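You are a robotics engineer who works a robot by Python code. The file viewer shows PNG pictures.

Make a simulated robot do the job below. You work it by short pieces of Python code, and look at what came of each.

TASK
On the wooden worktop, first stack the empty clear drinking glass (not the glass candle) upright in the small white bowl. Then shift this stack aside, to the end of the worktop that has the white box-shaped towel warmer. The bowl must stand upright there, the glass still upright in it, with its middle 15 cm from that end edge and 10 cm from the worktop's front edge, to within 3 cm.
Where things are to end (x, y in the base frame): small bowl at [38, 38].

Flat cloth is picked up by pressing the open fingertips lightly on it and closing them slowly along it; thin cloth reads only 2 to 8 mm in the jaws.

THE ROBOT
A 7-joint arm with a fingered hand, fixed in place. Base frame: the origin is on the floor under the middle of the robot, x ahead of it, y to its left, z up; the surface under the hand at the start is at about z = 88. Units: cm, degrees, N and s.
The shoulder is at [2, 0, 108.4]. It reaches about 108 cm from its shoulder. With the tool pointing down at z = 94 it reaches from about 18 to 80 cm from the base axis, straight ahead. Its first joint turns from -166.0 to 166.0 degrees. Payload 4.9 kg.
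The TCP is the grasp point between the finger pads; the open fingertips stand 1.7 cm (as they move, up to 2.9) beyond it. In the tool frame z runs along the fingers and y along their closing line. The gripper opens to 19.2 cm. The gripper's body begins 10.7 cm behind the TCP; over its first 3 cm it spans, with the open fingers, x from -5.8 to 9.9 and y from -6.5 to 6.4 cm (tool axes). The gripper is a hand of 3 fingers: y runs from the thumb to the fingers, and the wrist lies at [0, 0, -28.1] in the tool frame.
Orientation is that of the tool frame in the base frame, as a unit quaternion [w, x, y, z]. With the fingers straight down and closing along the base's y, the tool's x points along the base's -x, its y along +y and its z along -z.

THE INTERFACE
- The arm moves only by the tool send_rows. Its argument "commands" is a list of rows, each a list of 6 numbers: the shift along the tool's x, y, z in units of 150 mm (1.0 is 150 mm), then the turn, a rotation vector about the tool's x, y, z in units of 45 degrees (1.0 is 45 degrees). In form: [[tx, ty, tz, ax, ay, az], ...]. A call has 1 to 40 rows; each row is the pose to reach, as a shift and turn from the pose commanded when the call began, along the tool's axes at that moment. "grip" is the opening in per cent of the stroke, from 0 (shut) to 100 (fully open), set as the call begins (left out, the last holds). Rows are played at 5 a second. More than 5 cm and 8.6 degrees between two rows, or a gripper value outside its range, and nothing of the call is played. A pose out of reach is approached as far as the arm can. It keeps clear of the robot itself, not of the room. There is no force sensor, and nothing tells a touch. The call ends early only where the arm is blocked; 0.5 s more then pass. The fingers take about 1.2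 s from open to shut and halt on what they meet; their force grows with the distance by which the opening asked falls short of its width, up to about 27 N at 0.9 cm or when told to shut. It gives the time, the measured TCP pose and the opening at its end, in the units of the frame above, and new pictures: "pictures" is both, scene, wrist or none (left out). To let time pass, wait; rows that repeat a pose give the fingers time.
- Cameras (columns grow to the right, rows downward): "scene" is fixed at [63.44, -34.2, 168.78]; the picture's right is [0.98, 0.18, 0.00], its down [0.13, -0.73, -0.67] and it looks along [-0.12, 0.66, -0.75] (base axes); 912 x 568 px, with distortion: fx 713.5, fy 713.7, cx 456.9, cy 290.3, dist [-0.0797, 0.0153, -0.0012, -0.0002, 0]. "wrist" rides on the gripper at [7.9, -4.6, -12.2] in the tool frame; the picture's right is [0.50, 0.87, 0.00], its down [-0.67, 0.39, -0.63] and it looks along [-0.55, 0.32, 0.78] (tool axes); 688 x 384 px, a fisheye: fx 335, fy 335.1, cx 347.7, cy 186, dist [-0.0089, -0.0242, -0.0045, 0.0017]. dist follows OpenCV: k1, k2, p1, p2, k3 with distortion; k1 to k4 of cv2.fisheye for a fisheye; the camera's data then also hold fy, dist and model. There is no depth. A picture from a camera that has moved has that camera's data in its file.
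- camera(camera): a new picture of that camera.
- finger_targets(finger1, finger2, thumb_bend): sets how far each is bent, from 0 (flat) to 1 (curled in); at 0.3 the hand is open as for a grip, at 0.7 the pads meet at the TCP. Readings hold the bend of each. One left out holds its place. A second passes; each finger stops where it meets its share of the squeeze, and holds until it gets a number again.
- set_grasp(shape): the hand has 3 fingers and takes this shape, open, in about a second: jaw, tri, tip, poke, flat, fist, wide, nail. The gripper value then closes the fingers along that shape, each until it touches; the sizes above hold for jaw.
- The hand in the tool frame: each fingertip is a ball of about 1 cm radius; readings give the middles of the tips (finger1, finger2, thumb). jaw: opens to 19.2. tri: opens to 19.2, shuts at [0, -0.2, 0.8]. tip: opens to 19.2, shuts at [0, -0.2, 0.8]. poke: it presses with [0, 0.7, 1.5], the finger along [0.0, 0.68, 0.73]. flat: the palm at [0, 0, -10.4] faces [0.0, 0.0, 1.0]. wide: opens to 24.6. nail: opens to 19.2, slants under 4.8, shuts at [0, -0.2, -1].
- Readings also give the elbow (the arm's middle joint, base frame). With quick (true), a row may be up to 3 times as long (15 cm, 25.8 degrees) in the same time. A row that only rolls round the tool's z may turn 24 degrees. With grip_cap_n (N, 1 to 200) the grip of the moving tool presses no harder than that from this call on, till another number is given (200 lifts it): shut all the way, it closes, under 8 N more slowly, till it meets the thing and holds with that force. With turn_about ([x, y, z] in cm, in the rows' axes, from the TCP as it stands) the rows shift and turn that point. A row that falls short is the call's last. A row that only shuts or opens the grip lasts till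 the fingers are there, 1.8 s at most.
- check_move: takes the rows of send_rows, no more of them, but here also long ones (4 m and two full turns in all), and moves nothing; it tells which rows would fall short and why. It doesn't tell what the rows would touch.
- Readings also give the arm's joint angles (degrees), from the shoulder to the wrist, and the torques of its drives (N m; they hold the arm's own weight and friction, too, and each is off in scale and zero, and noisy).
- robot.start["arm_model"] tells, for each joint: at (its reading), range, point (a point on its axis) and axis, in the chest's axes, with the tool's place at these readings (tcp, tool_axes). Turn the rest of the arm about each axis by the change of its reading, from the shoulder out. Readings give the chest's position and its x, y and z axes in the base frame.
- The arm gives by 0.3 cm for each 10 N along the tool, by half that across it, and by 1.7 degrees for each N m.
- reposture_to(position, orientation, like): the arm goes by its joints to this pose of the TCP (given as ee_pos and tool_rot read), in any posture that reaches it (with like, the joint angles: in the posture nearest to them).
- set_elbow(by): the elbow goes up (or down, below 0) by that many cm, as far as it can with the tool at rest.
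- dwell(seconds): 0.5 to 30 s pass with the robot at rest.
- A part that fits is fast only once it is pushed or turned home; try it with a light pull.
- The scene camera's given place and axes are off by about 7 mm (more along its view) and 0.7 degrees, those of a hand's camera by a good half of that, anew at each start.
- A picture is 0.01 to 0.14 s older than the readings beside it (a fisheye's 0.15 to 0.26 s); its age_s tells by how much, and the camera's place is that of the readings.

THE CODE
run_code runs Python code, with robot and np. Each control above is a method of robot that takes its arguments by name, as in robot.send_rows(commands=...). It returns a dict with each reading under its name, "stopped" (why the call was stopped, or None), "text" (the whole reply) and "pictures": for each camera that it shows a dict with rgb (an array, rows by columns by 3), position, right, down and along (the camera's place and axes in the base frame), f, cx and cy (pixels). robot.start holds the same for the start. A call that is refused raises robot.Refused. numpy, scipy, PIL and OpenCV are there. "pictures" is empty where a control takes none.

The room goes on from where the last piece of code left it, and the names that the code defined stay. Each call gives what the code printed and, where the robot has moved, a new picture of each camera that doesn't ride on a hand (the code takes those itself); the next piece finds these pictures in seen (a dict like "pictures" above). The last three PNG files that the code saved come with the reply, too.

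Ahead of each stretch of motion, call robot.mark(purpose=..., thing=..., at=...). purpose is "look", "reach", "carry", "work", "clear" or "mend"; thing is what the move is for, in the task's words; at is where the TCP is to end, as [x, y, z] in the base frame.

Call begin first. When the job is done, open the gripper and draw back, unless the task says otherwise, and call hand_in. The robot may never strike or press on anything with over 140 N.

Request:
begin()

```text
The code runs in /workdir/runs/start0.
time_s: 0.0
ee_pos: [45.15, 31.23, 116.84]
tool_rot: [0.0, 0.0, 1.0, -0.001]
finger_gap: 19.22
shape: jaw
bend: [0.3, 0.3, 0.3]
fingertips: [[9.12, 5.28, 0.74], [-9.12, 5.3, 0.8], [0.04, -10.61, 0.84]]
joint angles: [-43.2, 7.3, 6.8, 78.6, 0.0, 87.3, -46.8]
joint torques: [0.73, -20.03, -18.42, -13.57, -1.16, -0.05, -0.13]
elbow: [9.67, 7.35, 143.07]
chest position: [0.01, -0.1, 108.38]
chest axes: [[1.0, 0.0, 0.0], [0.0, 1.0, -0.0001], [0.0, 0.0001, 1.0]]
at 0 s; pictures: scene
```

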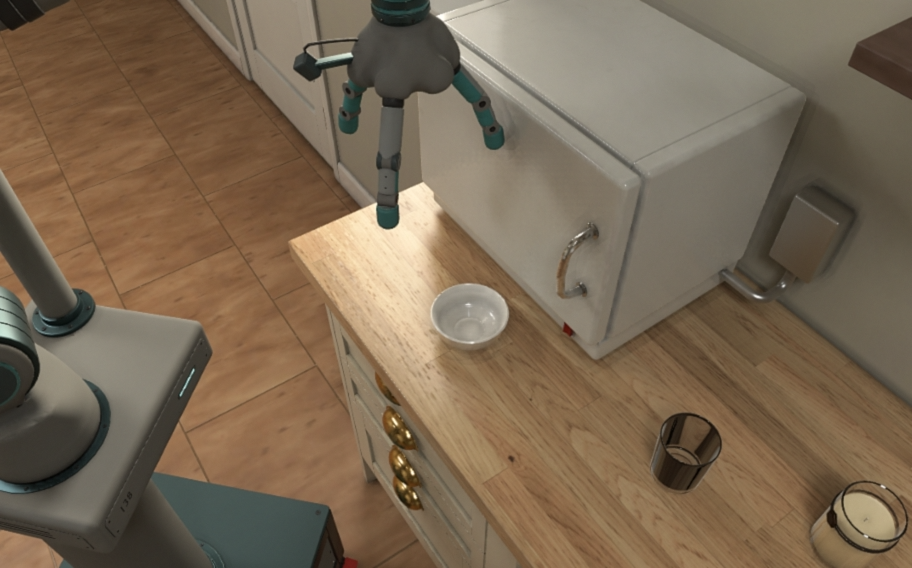

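```python
import numpy as np, cv2, json
from PIL import Image
print({k:v for k,v in robot.start.items() if k not in('pictures','text')})
s=robot.camera(camera='scene'); w=robot.camera(camera='wrist')
print(s['text']); print(w['text'])
S=s['pictures']['scene']; W=w['pictures']['wrist']
print({k:v for k,v in S.items() if k!='rgb'});print({k:v for k,v in W.items() if k!='rgb'})
Image.fromarray(S['rgb']).resize((1824,1136),Image.LANCZOS).save('s.png')
Image.fromarray(W['rgb']).resize((1376,768),Image.LANCZOS).save('w.png')
```

```text
{'stopped': None, 'time_s': 0.0, 'ee_pos': [45.15, 31.23, 116.84], 'tool_rot': [0.0, 0.0, 1.0, -0.001], 'finger_gap': 19.22, 'shape': 'jaw', 'bend': [0.3, 0.3, 0.3], 'fingertips': [[9.12, 5.28, 0.74], [-9.12, 5.3, 0.8], [0.04, -10.61, 0.84]], 'joint angles': [-43.2, 7.3, 6.8, 78.6, 0.0, 87.3, -46.8], 'joint torques': [0.73, -20.03, -18.42, -13.57, -1.16, -0.05, -0.13], 'elbow': [9.67, 7.35, 143.07], 'chest position': [0.01, -0.1, 108.38], 'chest axes': [[1.0, 0.0, 0.0], [0.0, 1.0, -0.0001], [0.0, 0.0001, 1.0]], 'arm_model': {'at': [-43.24, 7.27, 6.79, 78.64, -0.01, 87.31, -46.75], 'range': [[-164.0, 164.0], [-84.0, 118.0], [-26.0, 95.0], [2.0, 147.0], [-164.0, 164.0], [-115.0, 115.0], [-172.0, 172.0]], 'point': [[2.0, -0.01, -17.32], [2.0, -0.01, 0.02], [3.66, 1.56, 17.96], [9.66, 7.2, 34.55], [19.6, 16.55, 37.87], [45.12, 31.18, 36.53], [45.12, 31.18, 29.53]], 'axis': [[0.0, 0.0001, -1.0], [-0.6851, 0.7284, 0.0], [-0.6851, 0.7284, 0.0], [-0.6851, 0.7284, 0.0], [0.7276, 0.6843, -0.047], [-0.6851, 0.7284, -0.0001], [0.0, -0.0001, -1.0]], 'slides': [False, False, False, False, False, False, False], 'tcp': [45.12, 31.18, 8.41], 'tool_axes': [[-1.0, 0.0001, 0.0], [0.0001, 1.0, -0.0001], [0.0, -0.0001, -1.0]]}}
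taken
taken
{'position': array([ 63.44, -34.2 , 168.78]), 'right': array([0.9843, 0.1763, 0.    ]), 'down': array([ 0.1313, -0.7334, -0.667 ]), 'along': array([-0.1176,  0.6565, -0.7451]), 'f': 713.5, 'cx': 456.9, 'cy': 290.3, 'fy': 713.7, 'dist': array([-0.0797,  0.0153, -0.0012, -0.0002,  0.    ]), 'model': 'radial', 'age_s': 0.063}
{'position': array([ 37.16,  26.45, 129.09]), 'right': array([-0.5001,  0.866 ,  0.0011]), 'down': array([0.6717, 0.387 , 0.6316]), 'along': array([ 0.5465,  0.3167, -0.7752]), 'f': 335.0, 'cx': 347.7, 'cy': 186.0, 'fy': 335.1, 'dist': array([-0.0089, -0.0242, -0.0045,  0.0017]), 'model': 'fisheye', 'age_s': 0.2}
at 0 s; pictures: s.png, w.png
```

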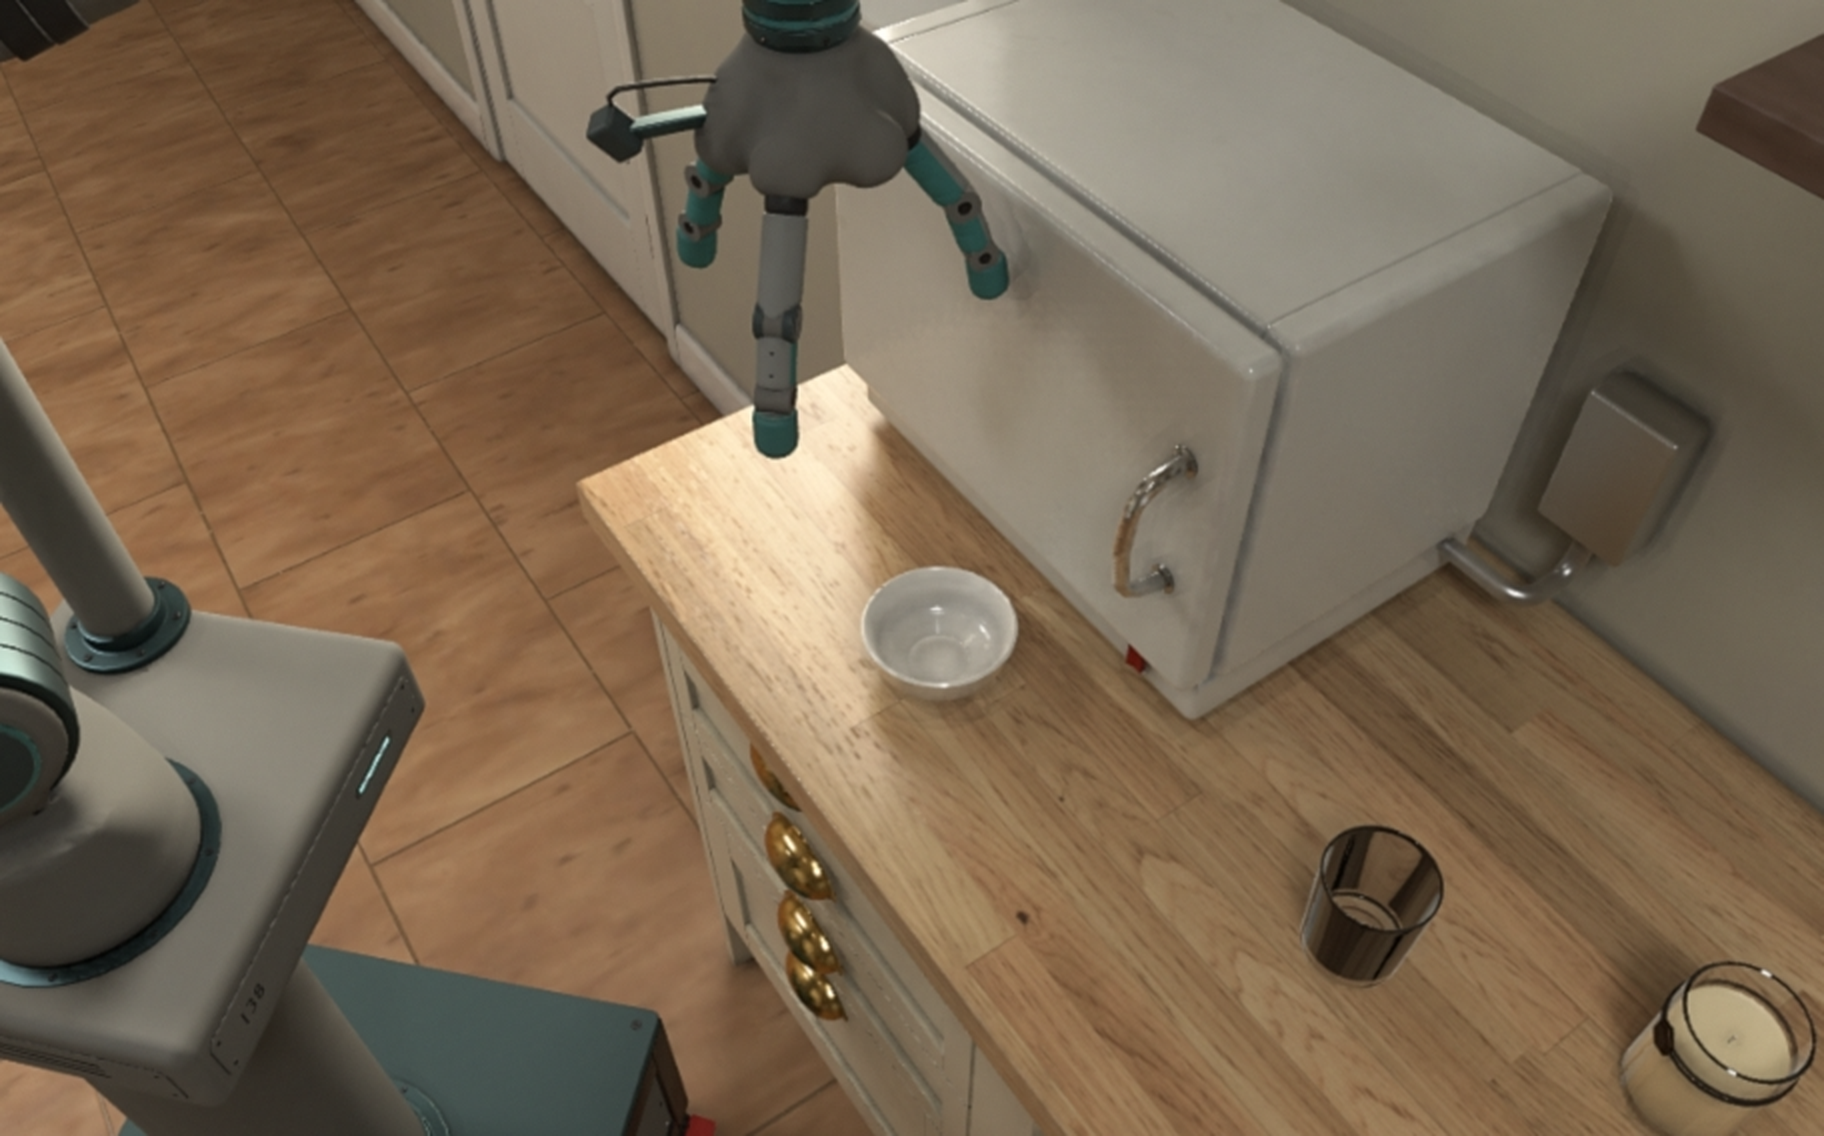

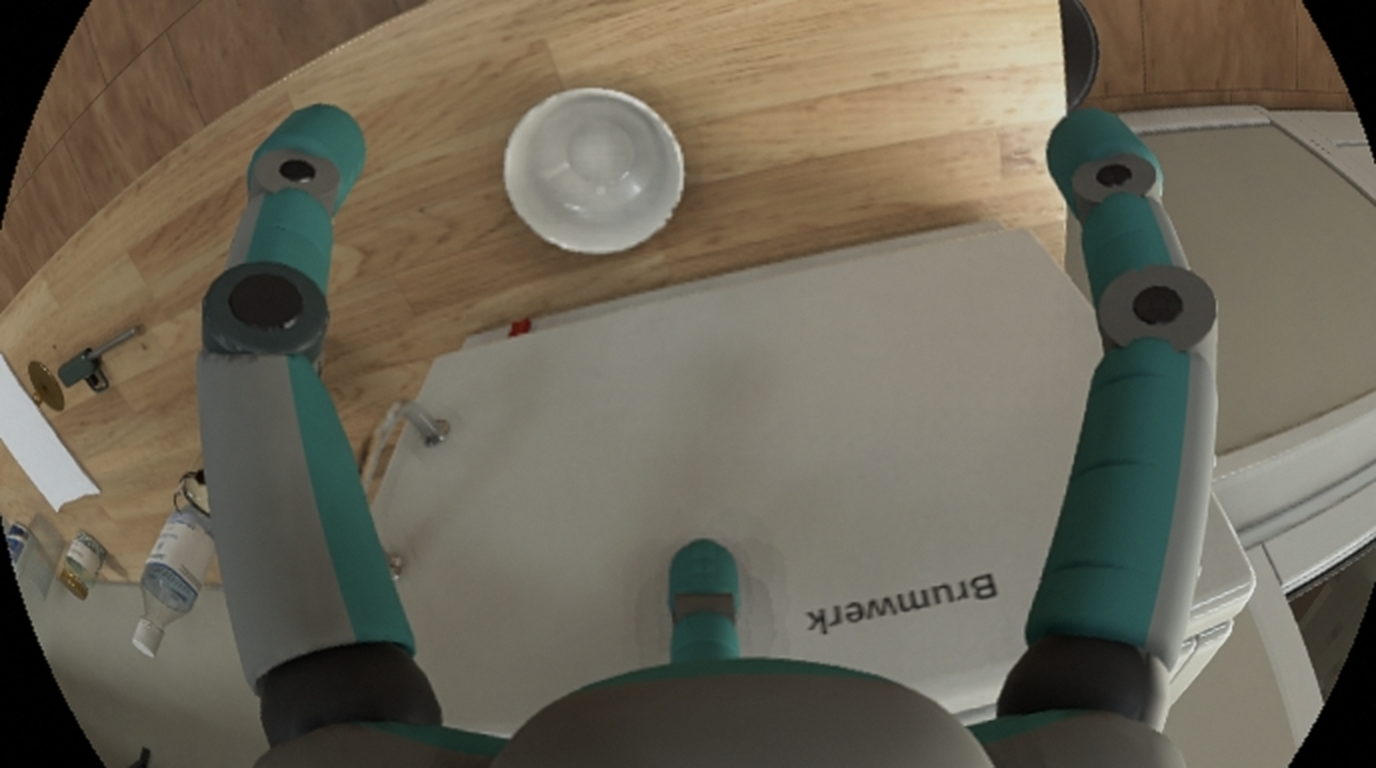

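```python
from scipy.spatial.transform import Rotation as Rot
from scipy.optimize import least_squares
def K(c): return np.array([[c['f'],0,c['cx']],[0,c.get('fy',c['f']),c['cy']],[0,0,1.]])
def RM(c): return np.array([c['right'],c['down'],c['along']],float)
def ray(c,uv):
    p=np.array(uv,float).reshape(-1,1,2)
    if c['model']=='fisheye': n=cv2.fisheye.undistortPoints(p,K(c),np.array(c['dist'],float)).reshape(-1,2)
    else: n=cv2.undistortPoints(p,K(c),np.array(c['dist'],float)).reshape(-1,2)
    d=np.c_[n,np.ones(len(n))]@RM(c)
    return d/np.linalg.norm(d,axis=1)[:,None]
def onz(c,uv,z):
    d=ray(c,uv);o=np.array(c['position']);t=(z-o[2])/d[:,2]
    return o+d*t[:,None]
def proj(c,P):
    P=np.array(P,float).reshape(-1,3);q=(P-np.array(c['position']))@RM(c).T
    if c['model']=='fisheye':
        r=np.hypot(q[:,0],q[:,1])+1e-12;th=np.arctan2(r,q[:,2]);k=c['dist']
        td=th*(1+k[0]*th**2+k[1]*th**4+k[2]*th**6+k[3]*th**8)
        return np.c_[c['cx']+c['f']*td*q[:,0]/r,c['cy']+c['fy']*td*q[:,1]/r]
    return cv2.projectPoints(q,np.zeros(3),np.zeros(3),K(c),np.array(c['dist'],float))[0].reshape(-1,2)
def tri(ca,ua,cb,ub):
    a=ray(ca,ua)[0];b=ray(cb,ub)[0];oa=np.array(ca['position']);ob=np.array(cb['position'])
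    t=np.linalg.lstsq(np.c_[a,-b],ob-oa,rcond=None)[0]
    return (oa+t[0]*a+ob+t[1]*b)/2,np.linalg.norm(oa+t[0]*a-ob-t[1]*b)
def crop(c,box,name,k=6,pts=None,grid=True):
    x0,y0,x1,y1=box
    im=cv2.resize(c['rgb'][y0:y1,x0:x1],None,fx=k,fy=k,interpolation=cv2.INTER_CUBIC).copy()
    if grid:
        for x in range((x0+9)//10*10,x1,10):
            X=int((x-x0+.5)*k);cv2.line(im,(X,0),(X,8),(255,255,0),1)
            if x%20==0: cv2.putText(im,str(x),(X-12,20),0,.4,(255,255,0),1)
        for y in range((y0+9)//10*10,y1,10):
            Y=int((y-y0+.5)*k);cv2.line(im,(0,Y),(8,Y),(255,255,0),1)
            if y%20==0: cv2.putText(im,str(y),(10,Y+4),0,.4,(255,255,0),1)
    if pts is not None:
        for p in pts: cv2.circle(im,(int(round((p[0]-x0+.5)*k)),int(round((p[1]-y0+.5)*k))),1,(255,0,0),-1)
    Image.fromarray(im).save(name)
crop(S,(630,395,740,505),'g.png',8)
crop(S,(415,265,525,365),'b.png',8)
crop(W,(235,30,360,140),'bw.png',7)
for n,u in dict(corner=(290,242),front=(500,535),end=(422,184),warmer=(597,359),bowl=(470,320),glass=(679,468),candle=(850,545)).items():
    print(n,onz(S,u,88).round(1))
print(tri(S,(469.5,313.5),W,(297,85)), tri(S,(567.5,329),W,(260,164)))
ee=np.array(robot.start['ee_pos']);R0=Rot.from_quat([0,1,-0.001,0]).as_matrix()
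tips=ee+np.array(robot.start['fingertips'])@R0.T
print(tips,proj(S,tips),proj(W,tips))
```

```text
corner [[22.1 42.5 88. ]]
front [[62.4 -0.  88. ]]
end [[40.2 60.5 88. ]]
warmer [[72.3 27.7 88. ]]
bowl [[53.6 31.6 88. ]]
glass [[83.4 12.4 88. ]]
candle [[103.6   5.3  88. ]]
(array([53.44432379, 28.99709189, 92.00758776]), np.float64(1.0894529323945294)) (array([67.34940252, 29.4776728 , 90.89584684]), np.float64(1.0084144143585942))
[[ 36.03        36.50850944 116.08944149]
 [ 54.27        36.5283894  116.02940161]
 [ 45.11        20.61834122 116.02122166]] [[341.05699926 128.08086156]
 [485.10830415 143.6202345 ]
 [379.82913523 222.0018787 ]] [[549.97788206  75.06972196]
 [349.94264757 288.20405226]
 [149.19172951  72.41990423]]
at 0 s; pictures: g.png, b.png, bw.png
```

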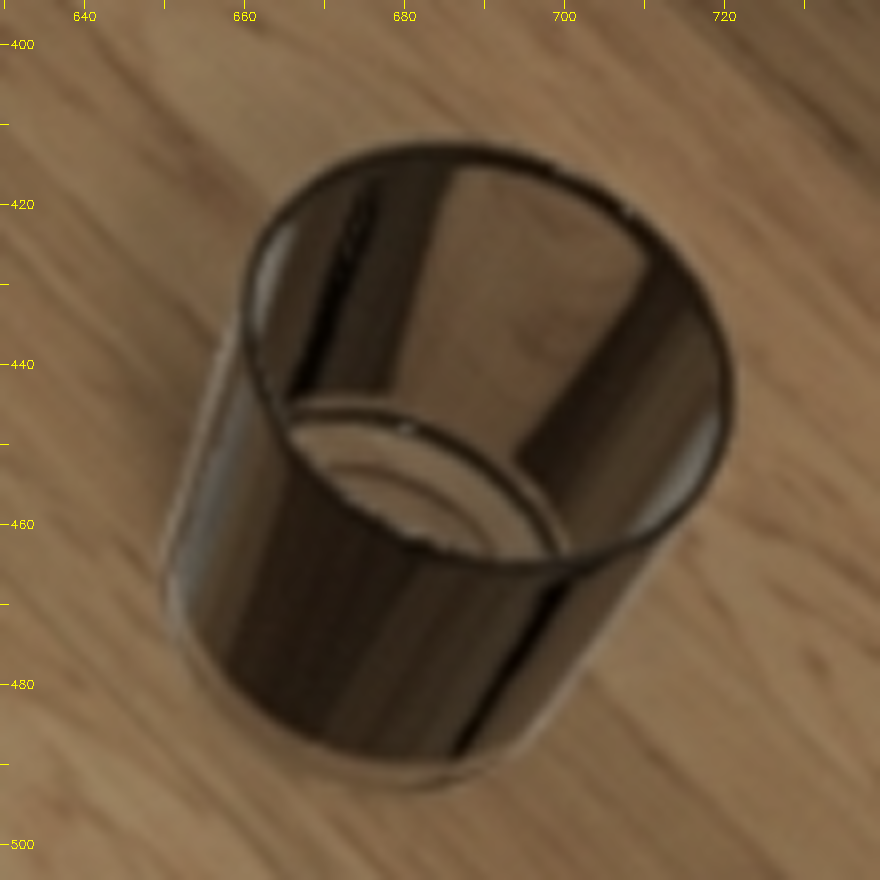

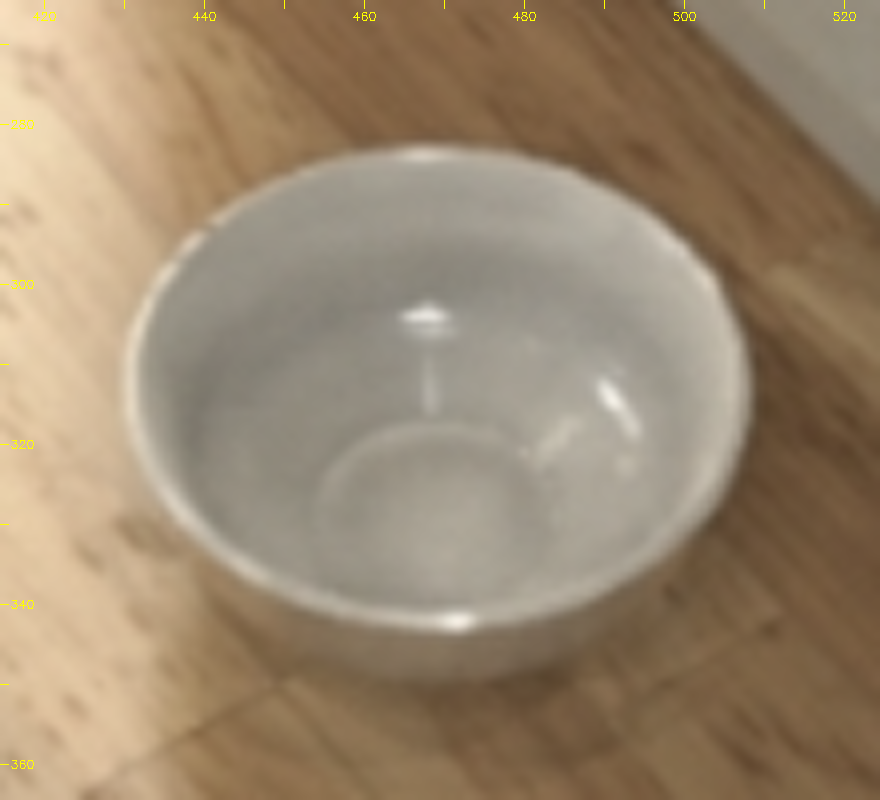

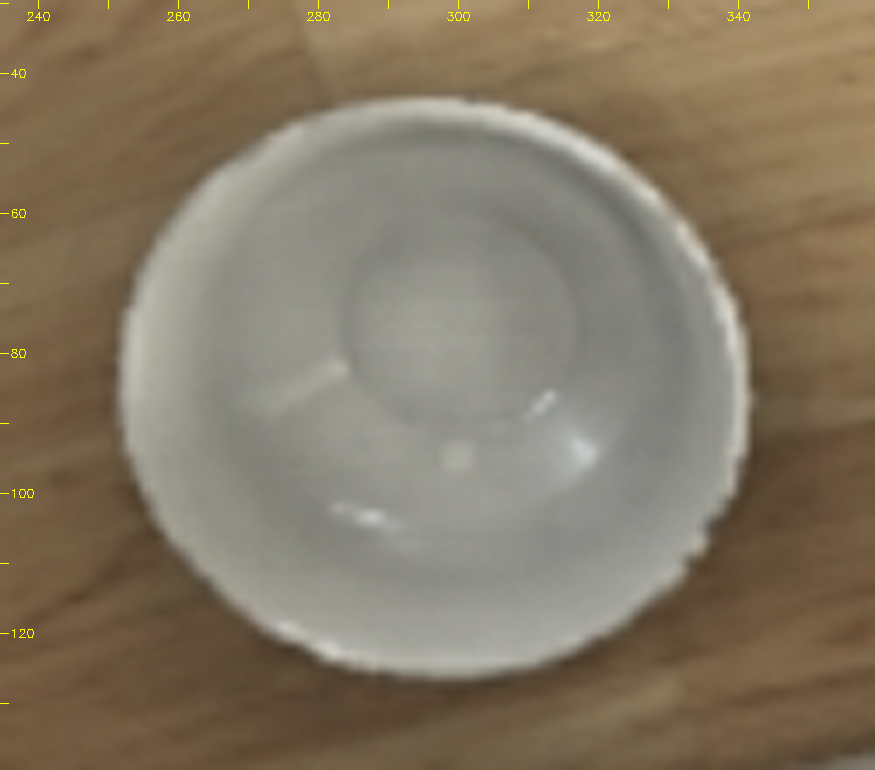

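```python
crop(S,(320,90,520,240),'t.png',6,proj(S,tips))
crop(S,(520,200,640,370),'h.png',6)
crop(W,(165,130,290,300),'hw.png',6)
```

```text
at 0 s; pictures: t.png, h.png, hw.png
```

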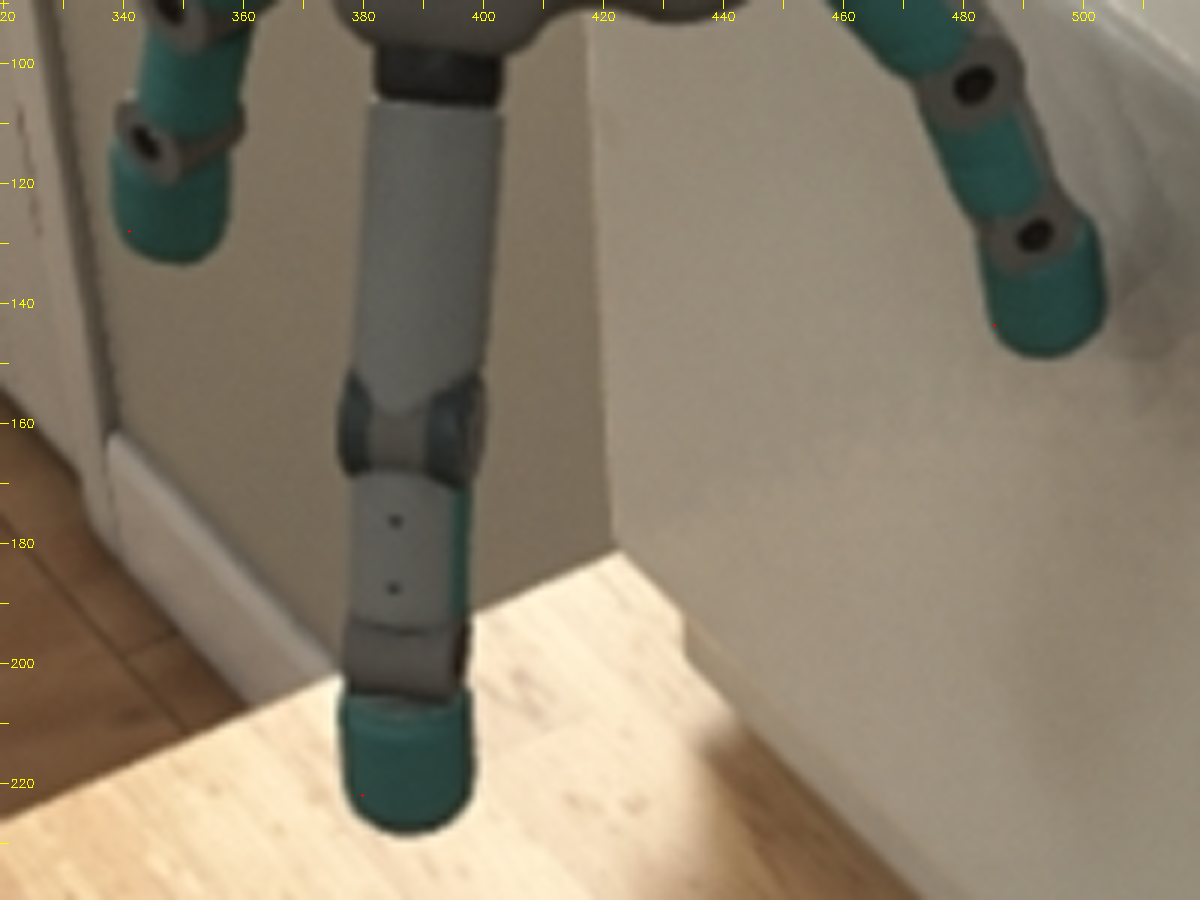

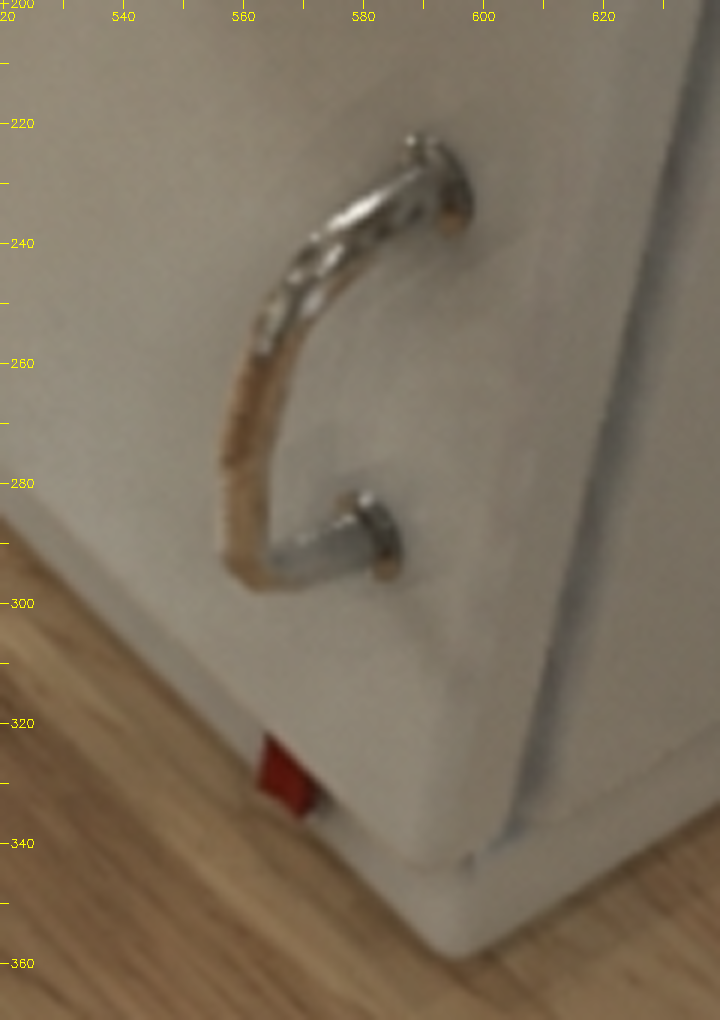

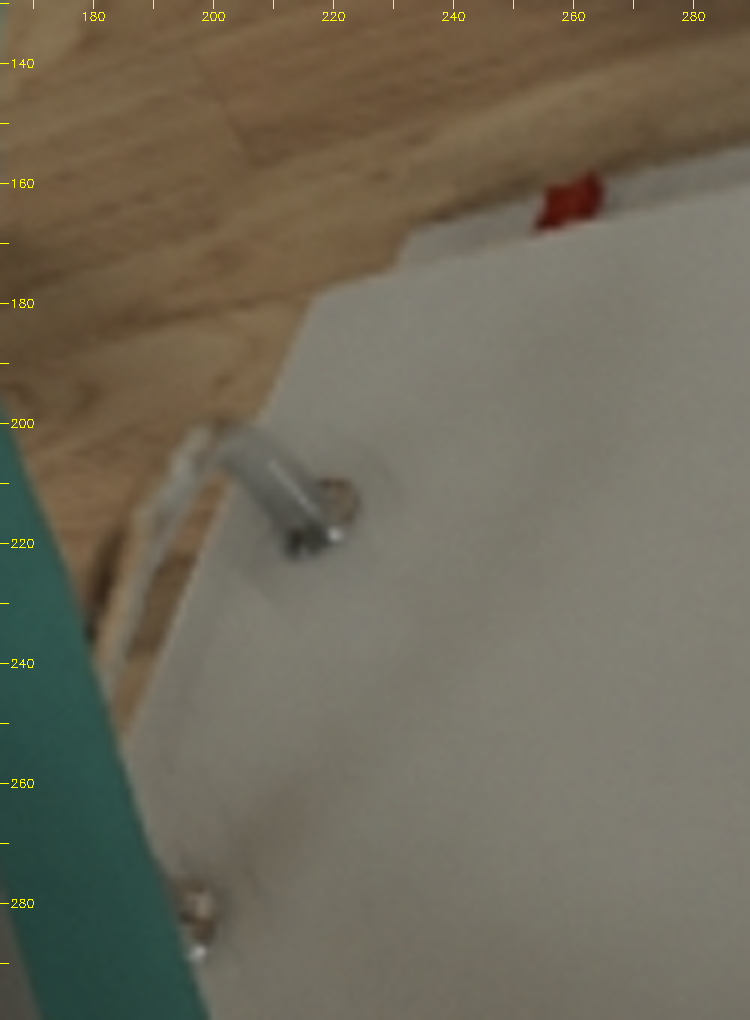

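```python
def adj(c,p):
    c=dict(c);M=RM(c);c['position']=np.array(c['position'])+p[:3]@M
    M2=Rot.from_rotvec(np.radians(p[3:6])).as_matrix()@M
    c['right'],c['down'],c['along']=M2;return c
def cp(pts,x0,y0,k): return np.array(pts,float)/k+[x0-.5,y0-.5]
bS=cp([(124,380),(160,265),(260,187),(430,143),(600,182),(712,275),(753,385),(712,510),(600,598),(450,632),(290,603),(170,515)],415,265,8)
bW=cp([(118,385),(150,245),(260,143),(420,97),(590,137),(700,238),(751,390),(706,545),(600,640),(450,679),(290,645),(160,525)],235,30,7)
gT=cp([(240,320),(270,222),(350,160),(440,141),(560,167),(670,240),(737,380),(700,500),(630,555),(540,576),(400,548),(290,462)],630,395,8)
gB=cp([(160,590),(180,660),(230,725),(320,775),(400,790),(480,776)],630,395,8)
tS=np.array([(347.8,123.6),(493.6,139.0),(387.3,217.5)])
featS=np.array([(567.5,329.5),(581,288.5),(592.5,230),(595,359.5),(433.5,199)])
featW=np.array([(259.5,163),(217.5,215.5),(196.5,283),(233,167.5),(499,110.5)])
def circ_res(c,uv,x,y,z,r):
    P=onz(c,uv,z);d=np.linalg.norm(P-np.array(c['position']),axis=1)
    return (np.hypot(P[:,0]-x,P[:,1]-y)-r)*c['f']/d
def res(p):
    cs=adj(S,p[:6]);cw=adj(W,p[6:12]);zt=p[12];b=p[13:17];g=p[17:22];F=p[22:].reshape(-1,3)
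    r=[p[:3]/[.4,.4,.7],p[3:6]/.45,p[6:9]/.25,p[9:12]/.3,[(zt-88)/.5]]
    r+=[(proj(cs,tips)-tS).ravel()/1.0]
    r+=[circ_res(cs,bS,*b)/.7,circ_res(cw,bW,*b)/.7]
    r+=[circ_res(cs,gT,*g[:4])/.7,circ_res(cs,gB,g[0],g[1],zt,g[4])/.7]
    r+=[(proj(cs,F)-featS).ravel()/1.5,(proj(cw,F)-featW).ravel()/1.5,(F[3:,2]-zt)/.3]
    return np.concatenate(r)
F0=[tri(S,a,W,b)[0] for a,b in zip(featS,featW)]
p0=np.r_[np.zeros(12),88,53,29,92,5,83,12,96,3.8,3.3,np.ravel(F0)]
sol=least_squares(res,p0);p=sol.x
sd=np.sqrt(np.diag(np.linalg.inv(sol.jac.T@sol.jac)))
np.set_printoptions(precision=2,suppress=True,linewidth=150)
print(p[:12],'\n',p[12:22],sd[12:22],'\n',p[22:].reshape(-1,3),sol.cost)
print(sol.fun)
PS=p[:6];PW=p[6:12];Sc=adj(S,PS);Wc=adj(W,PW);zt=p[12]
for n,u in dict(corner=(290,242),front=(500,535),end=(422,181),candle=(850,545)).items():
    print(n,onz(Sc,u,zt).round(1))
print(onz(Sc,(469,329),zt+.7),onz(Wc,(300.5,75),zt+.7),tri(Sc,(468.5,329),Wc,(300.5,75.5)))
crop(S,(790,460,912,568),'c.png',7)
```

```text
[-0.37  0.    0.33  0.33  0.35  0.03  0.24 -0.08 -0.23 -0.11 -0.27  0.06] 
 [88.46 52.89 28.9  91.92  5.5  81.84 11.2  96.06  3.58  3.19] [0.39 0.14 0.25 0.32 0.04 0.28 0.36 0.46 0.04 0.16] 
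 [[ 66.72  29.38  90.42]
 [ 67.32  26.58 102.27]
 [ 67.38  26.9  111.94]
 [ 71.    26.12  88.6 ]
 [ 42.35  55.12  88.49]] 6.879150920526292
[-0.92  0.    0.48  0.74  0.78  0.06  0.98 -0.31 -0.93 -0.37 -0.89  0.19  0.93  0.13 -0.36 -0.91 -0.24 -0.03  0.04 -0.28  0.77 -0.03  0.69 -0.09
 -0.45  0.12  0.15  0.22  0.32  0.27  0.02 -0.16  0.48 -0.88 -0.45  0.14 -0.1   0.07 -0.13 -0.35 -0.23  0.29 -0.16 -0.33 -0.36 -0.37  0.06 -0.04
  0.61  0.39 -0.47 -0.42 -0.15  0.52  0.57 -0.08  0.26  0.39 -0.33 -0.25  0.   -0.14  0.14 -0.03  0.04 -0.19  0.33 -0.12  0.57  0.22  0.03  0.05
  0.2   0.01  0.05  0.1   0.32  0.47  0.26  0.1  -0.17  0.47  0.09]
corner [[21.7 41.  88.5]]
front [[61.7 -0.8 88.5]]
end [[39.4 59.4 88.5]]
candle [[102.2   4.6  88.5]]
[[53.03 28.06 89.16]] [[52.31 28.88 89.16]] (array([52.82, 28.98, 87.98]), np.float64(0.01380714693925956))
at 0 s; pictures: c.png
```

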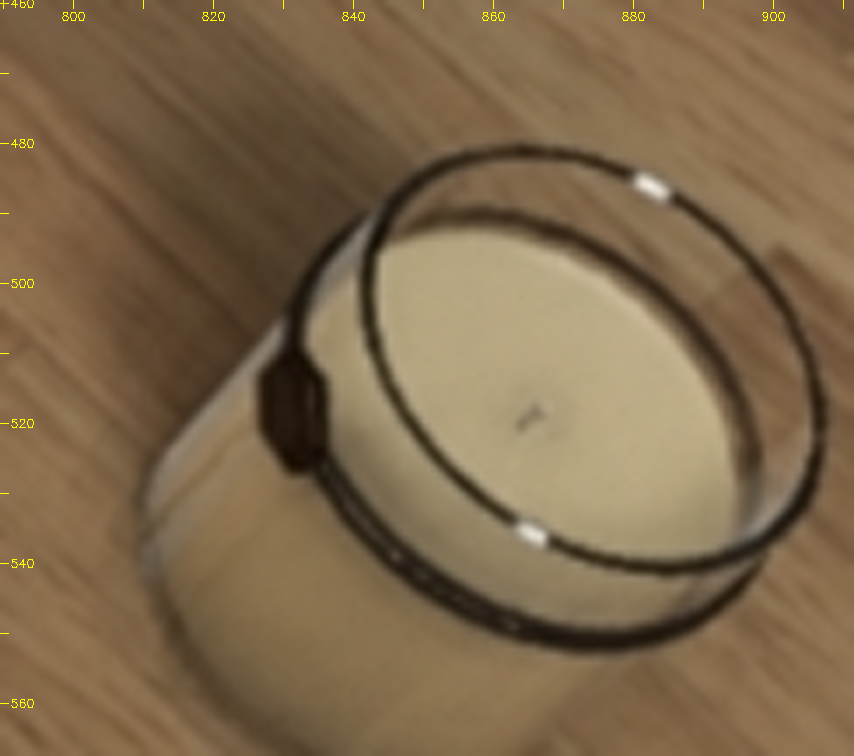

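```python
from scipy.interpolate import CubicSpline, PchipInterpolator
C0=np.array([21.7,41.]);EA=np.array([.691,-.723]);ED=np.array([.723,.691])
def ad(P): P=np.array(P)[...,:2]-C0;return np.stack([P@EA,P@ED],-1)
def xy(a,d): return C0+a*EA+d*ED
def ori(az,tilt):
    # tool y at azimuth az; fingers lean towards +y (wrist towards the thumb side)
    y=np.array([np.cos(np.radians(az)),np.sin(np.radians(az)),0]);z=np.array([0,0,-1.])
    t=np.radians(tilt);z2=z*np.cos(t)+y*np.sin(t);y2=y*np.cos(t)-z*np.sin(t)
    return Rot.from_matrix(np.c_[np.cross(y2,z2),y2,z2])
def q2R(q): return Rot.from_quat([q[1],q[2],q[3],q[0]])
cmd=dict(p=np.array(robot.start['ee_pos'],float),R=q2R(robot.start['tool_rot']))
def rows_of(poses):
    return [list(map(float,np.r_[cmd['R'].inv().apply(np.array(p)-cmd['p'])/15,np.degrees((cmd['R'].inv()*R).as_rotvec())/45])) for p,R in poses]
for tilt in (0,4,6,8,10):
    for z in (95.5,101,106):
        r=robot.check_move(commands=rows_of([((81.8,11.2,z),ori(7.8,tilt))]))
        print(tilt,z,r['text'][:260].replace('\n',' '))
for z in (125,135,145): print('shelf',z,onz(Sc,(850,65),z),ad(onz(Sc,(850,65),z)))
print('wall',ad(onz(Sc,(800,318),88.2)))
for z in (116,118,120,122): print('top',z,ad(onz(Sc,[(628,187),(805,96)],z)))
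```

```text
0 95.5 would fall short: row 1 (row 1: the arm is stretched; short by 4.4 cm and 7.0 degrees; no clear posture reaches the last pose from here; it does with the tool turned by [24.0, -18.0, 0.0] degrees about the base axes) fingertips at the last pose, as now bent (b
0 101 would fall short: row 1 (row 1: the arm is stretched; short by 6.3 cm and 11.0 degrees; no clear posture reaches the last pose from here; it does with the tool turned by [24.0, -18.0, 0.0] degrees about the base axes) fingertips at the last pose, as now bent (
0 106 would fall short: row 1 (row 1: the arm is stretched; short by 8.2 cm and 15.0 degrees; no clear posture reaches the last pose from here; it does with the tool turned by [4.0, -30.0, 0.0] degrees about the base axes) fingertips at the last pose, as now bent (b
4 95.5 would fall short: row 1 (row 1: the arm is stretched; short by 1.3 cm and 2.0 degrees; no clear posture reaches the last pose from here; it does with the tool turned by [2.0, -15.0, 0.0] degrees about the base axes) fingertips at the last pose, as now bent (ba
4 101 would fall short: row 1 (row 1: the arm is stretched; short by 3.3 cm and 6.0 degrees; no clear posture reaches the last pose from here; it does with the tool turned by [2.0, -15.0, 0.0] degrees about the base axes) fingertips at the last pose, as now bent (ba
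4 106 would fall short: row 1 (row 1: the arm is stretched; short by 5.4 cm and 10.0 degrees; no clear posture reaches the last pose from here; it does with the tool turned by [24.0, -18.0, 1.0] degrees about the base axes) fingertips at the last pose, as now bent (
6 95.5 every row is in reach fingertips at the last pose, as now bent (base frame): [[85.8, 20.9, 95.2], [88.3, 2.9, 95.1], [71.4, 9.8, 93.5]]
6 101 would fall short: row 1 (row 1: the arm is stretched; short by 1.8 cm and 3.0 degrees; no clear posture reaches the last pose from here; it does with the tool turned by [2.0, -15.0, 0.0] degrees about the base axes) fingertips at the last pose, as now bent (ba
6 106 would fall short: row 1 (row 1: the arm is stretched; short by 4.1 cm and 7.0 degrees; no clear posture reaches the last pose from here; it does with the tool turned by [2.0, -15.0, 0.0] degrees about the base axes) fingertips at the last pose, as now bent (ba
8 95.5 every row is in reach fingertips at the last pose, as now bent (base frame): [[85.9, 20.9, 95.4], [88.3, 2.9, 95.3], [71.5, 9.8, 93.1]]
8 101 every row is in reach fingertips at the last pose, as now bent (base frame): [[85.9, 20.9, 100.9], [88.3, 2.9, 100.8], [71.5, 9.8, 98.6]]
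8 106 would fall short: row 1 (row 1: the arm is stretched; short by 2.5 cm and 5.0 degrees; no clear posture reaches the last pose from here; it does with the tool turned by [2.0, -15.0, 0.0] degrees about the base axes) fingertips at the last pose, as now bent (ba
10 95.5 every row is in reach fingertips at the last pose, as now bent (base frame): [[85.9, 20.9, 95.5], [88.3, 2.9, 95.5], [71.6, 9.8, 92.8]]
10 101 every row is in reach fingertips at the last pose, as now bent (base frame): [[85.9, 20.9, 101.0], [88.3, 2.9, 101.0], [71.6, 9.8, 98.3]]
10 106 would fall short: row 1 (row 1: the arm is stretched; short by 0.9 cm and 2.0 degrees; no clear posture reaches the last pose from here; it does with the tool turned by [2.0, -15.0, 0.0] degrees about the base axes) fingertips at the last pose, as now bent (ba
shelf 125 [[ 94.99  46.66 125.  ]] [[46.55 56.9 ]]
shelf 135 [[ 87.65  28.12 135.  ]] [[54.88 38.78]]
shelf 145 [[ 80.31   9.58 145.  ]] [[63.21 20.66]]
wall [[55.78 55.97]]
top 116 [[41.5  28.11]
 [40.62 60.95]]
top 118 [[43.08 26.2 ]
 [42.23 57.8 ]]
top 120 [[44.65 24.29]
 [43.83 54.64]]
top 122 [[46.22 22.39]
 [45.44 51.48]]
at 0 s; pictures: scene
```

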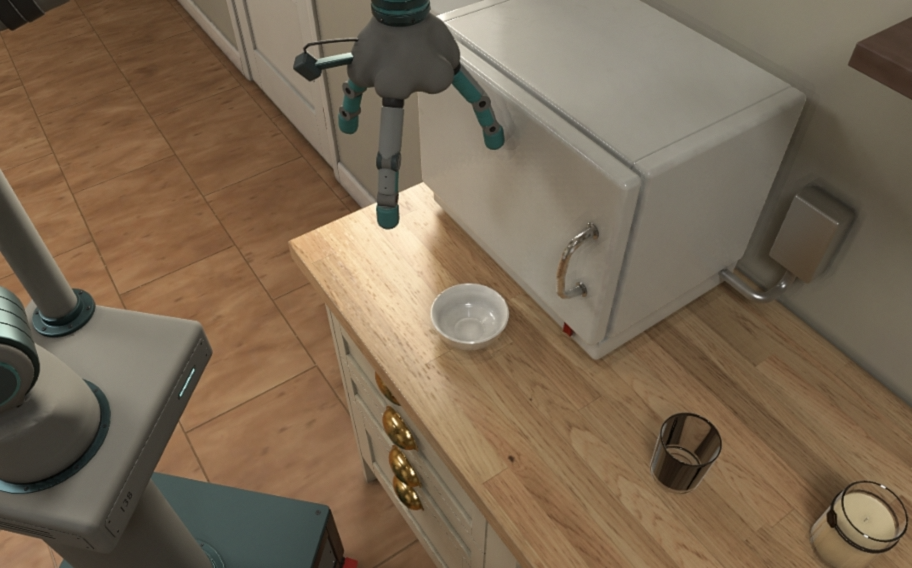

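```python
def path(wps,n,ease='both'):
    # wps: rows of x,y,z,az,tilt
    w=np.array(wps,float);d=np.linalg.norm(np.diff(w[:,:3],axis=0),axis=1)+0.15*np.abs(np.diff(w[:,3]))+0.2*np.abs(np.diff(w[:,4]))
    s=np.r_[0,np.cumsum(d)];f=PchipInterpolator(s/s[-1],w)
    t=np.arange(1,n+1)/n;u=(1-np.cos(np.pi*t))/2
    return f(u)
def poses_of(v): return [(q[:3],ori(q[3],q[4])) for q in v]
def clear(v,r):
    out=[]
    pts=[((r*.866,r*.5,z),1.3) for z in(1.8,-2,-5)]+[((-r*.866,r*.5,z),1.3) for z in(1.8,-2,-5)]+[((0,-r,z),1.3) for z in(1.8,-2,-5)]+[((7.9,-4.6,-12.8),2.2),((0,0,-12),6.6),((0,0,-20),5),((0,0,-28),7)]
    for p,R in poses_of(v):
        m=[]
        for q,rad in pts:
            P=p+R.apply(q);A=np.r_[ad(P),P[2]]
            for lo,hi in (((3,22.8,88),(45.5,56,121)),((41,18.5,101),(43,23,113))):
                m.append(np.linalg.norm(np.maximum(0,np.maximum(np.array(lo)-A,A-np.array(hi))))-rad)
        out.append(min(m))
    return np.array(out)
last={}
def go(v,grip=None,pictures='both',**kw):
    ps=poses_of(v);rows=rows_of(ps)
    a=dict(commands=rows,pictures=pictures,**kw)
    if grip is not None:a['grip']=grip
    if pictures is None: a.pop('pictures')
    r=robot.send_rows(**a);cmd['p']=np.array(ps[-1][0]);cmd['R']=ps[-1][1];cmd['v']=np.array(v[-1])
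    print(r['text']);print('stopped',r['stopped'],'err',np.array(r['ee_pos'])-cmd['p'],np.degrees((cmd['R'].inv()*q2R(r['tool_rot'])).as_rotvec()))
    return r
def tipsof(r): return np.array(r['ee_pos'])+q2R(r['tool_rot']).apply(np.array(r['fingertips']))
v=path([[45.15,31.23,116.84,90.1,0],[*xy(34,7.5),113,66,2],[*xy(47,8),108.5,36,5],[*xy(57,13),105,16,7],[78,10.5,102.5,7.8,8]],18)
print(clear(v,10.6),clear(v,7.5))
print(np.linalg.norm(np.diff(v[:,:3],axis=0),axis=1).max(),np.abs(np.diff(v[:,3])).max())
c=robot.check_move(commands=rows_of(poses_of(v)));print(c['text'])
if 'every row is in reach' in c['text']:
    robot.mark(purpose='reach',thing='empty clear drinking glass',at=[78,10.5,102.5])
    r1=go(v,grip=60)
    W1=robot.camera(camera='wrist')['pictures']['wrist'];S1=robot.camera(camera='scene')['pictures']['scene']
    Image.fromarray(W1['rgb']).resize((1376,768),Image.LANCZOS).save('w.png')
    print(proj(Sc,tipsof(r1)))
```

```text
[1.14 1.57 2.25 3.14 4.08 1.39 2.33 5.92 7.35 3.11 0.37 2.71 3.95 5.88 5.41 4.95 4.42 4.28] [4.14 4.54 5.17 5.97 6.52 4.49 4.46 6.01 6.92 4.41 3.19 5.16 6.64 6.1  5.41 4.95 4.42 4.28]
3.808840843040743 8.306456769346944
every row is in reach
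fingertips at the last pose, as now bent (base frame): [[82.1, 20.2, 102.4], [84.5, 2.2, 102.3], [67.7, 9.1, 100.1]]
time_s: 4.1
ee_pos: [78.01, 10.51, 102.39]
tool_rot: [0.046, 0.656, 0.752, 0.053]
finger_gap: 11.48
shape: jaw
bend: [0.46, 0.46, 0.46]
fingertips: [[5.77, 3.4, 0.84], [-5.81, 3.32, 0.81], [0.03, -6.76, 0.85]]
joint angles: [-13.3, 48.7, 2.7, 41.8, -0.8, 78.8, 5.5]
joint torques: [-0.43, -33.05, -22.26, -13.71, -1.13, -0.34, -0.08]
elbow: [31.24, 6.82, 128.27]
joints allow a turn about the tool's z of: [160.0, -170.0]
chest position: [0.02, -0.1, 108.38]
chest axes: [[1.0, 0.0, -0.0001], [0.0, 1.0, 0.0], [0.0001, 0.0, 1.0]]
stopped None err [ 0.01  0.01 -0.11] [-0.05  0.02  0.  ]
[[691.52 368.97]
 [708.95 460.06]
 [606.25 416.37]]
at 4 s; pictures: scene, w.png
```

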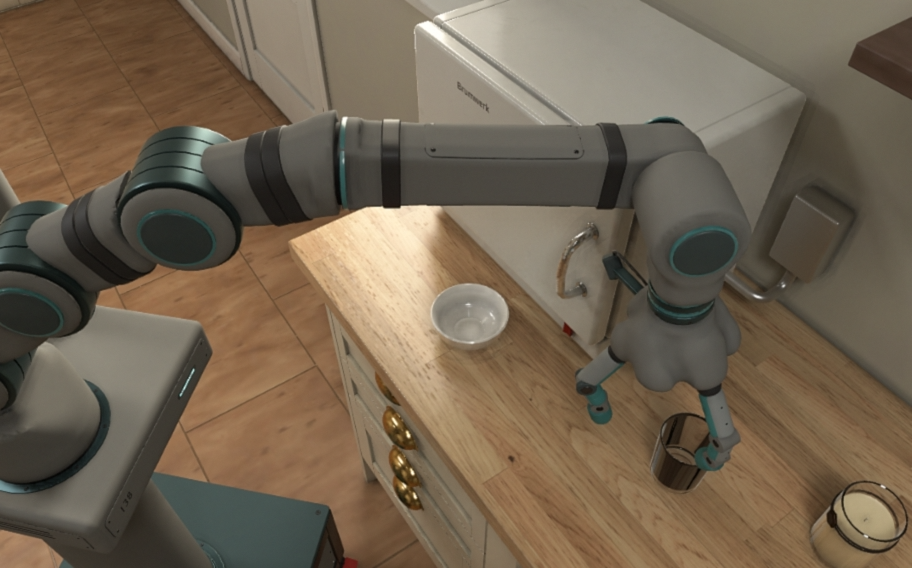

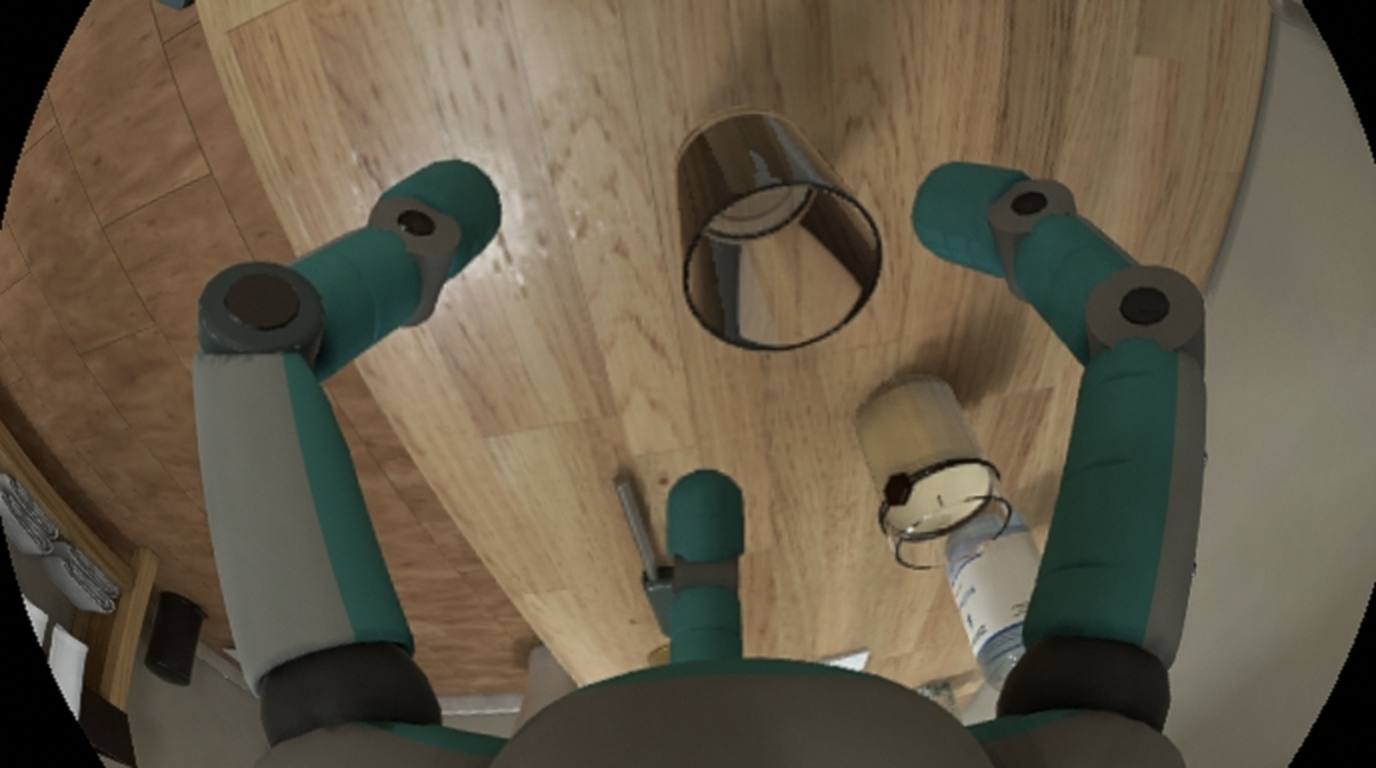

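```python
Wt=dict(W);Wt.update(position=np.array([7.9,-4.6,-12.2]))
M=RM(W)@R0
Wt['right'],Wt['down'],Wt['along']=M
Wt['position']=R0.T@(np.array(W['position'])-ee);print(Wt['position'])
def onthumb(uv,x):
    d=ray(Wt,uv);o=Wt['position'];return o+d*((x-o[0])/d[:,0])[:,None]
print('open',onthumb(np.array([(266,300),(296,171)])/2,1.2),onthumb(np.array([(350,690),(320,148)])/2,0))
print('60',onthumb(np.array([(261,300),(416,223)])/2,1.2),onthumb(np.array([(452,205)])/2,0))
print(proj(Wt,r1['fingertips'])*2,proj(Wt,robot.start['fingertips'])*2)
crop(W1,(325,40,455,190),'gw.png',7)
crop(S1,(560,350,750,500),'t.png',6,proj(Sc,tipsof(r1)))
print(np.abs(S1['rgb'][200:370,520:600].astype(int)-S['rgb'][200:370,520:600]).mean())
```

```text
[  7.99  -4.8  -12.24]
open [[ 1.2  -7.94 -5.32]
 [ 1.2  -9.29 -1.95]] [[ -0.    -4.83  -9.63]
 [  0.   -10.15   1.16]]
60 [[ 1.2  -8.   -5.36]
 [ 1.2  -6.66 -1.92]] [[ 0.   -6.55  1.2 ]]
[[959.86 211.45]
 [698.58 507.53]
 [439.58 206.87]] [[1099.96  150.14]
 [ 699.89  576.41]
 [ 298.38  144.84]]
8.153799019607844
at 4 s; pictures: gw.png, t.png
```

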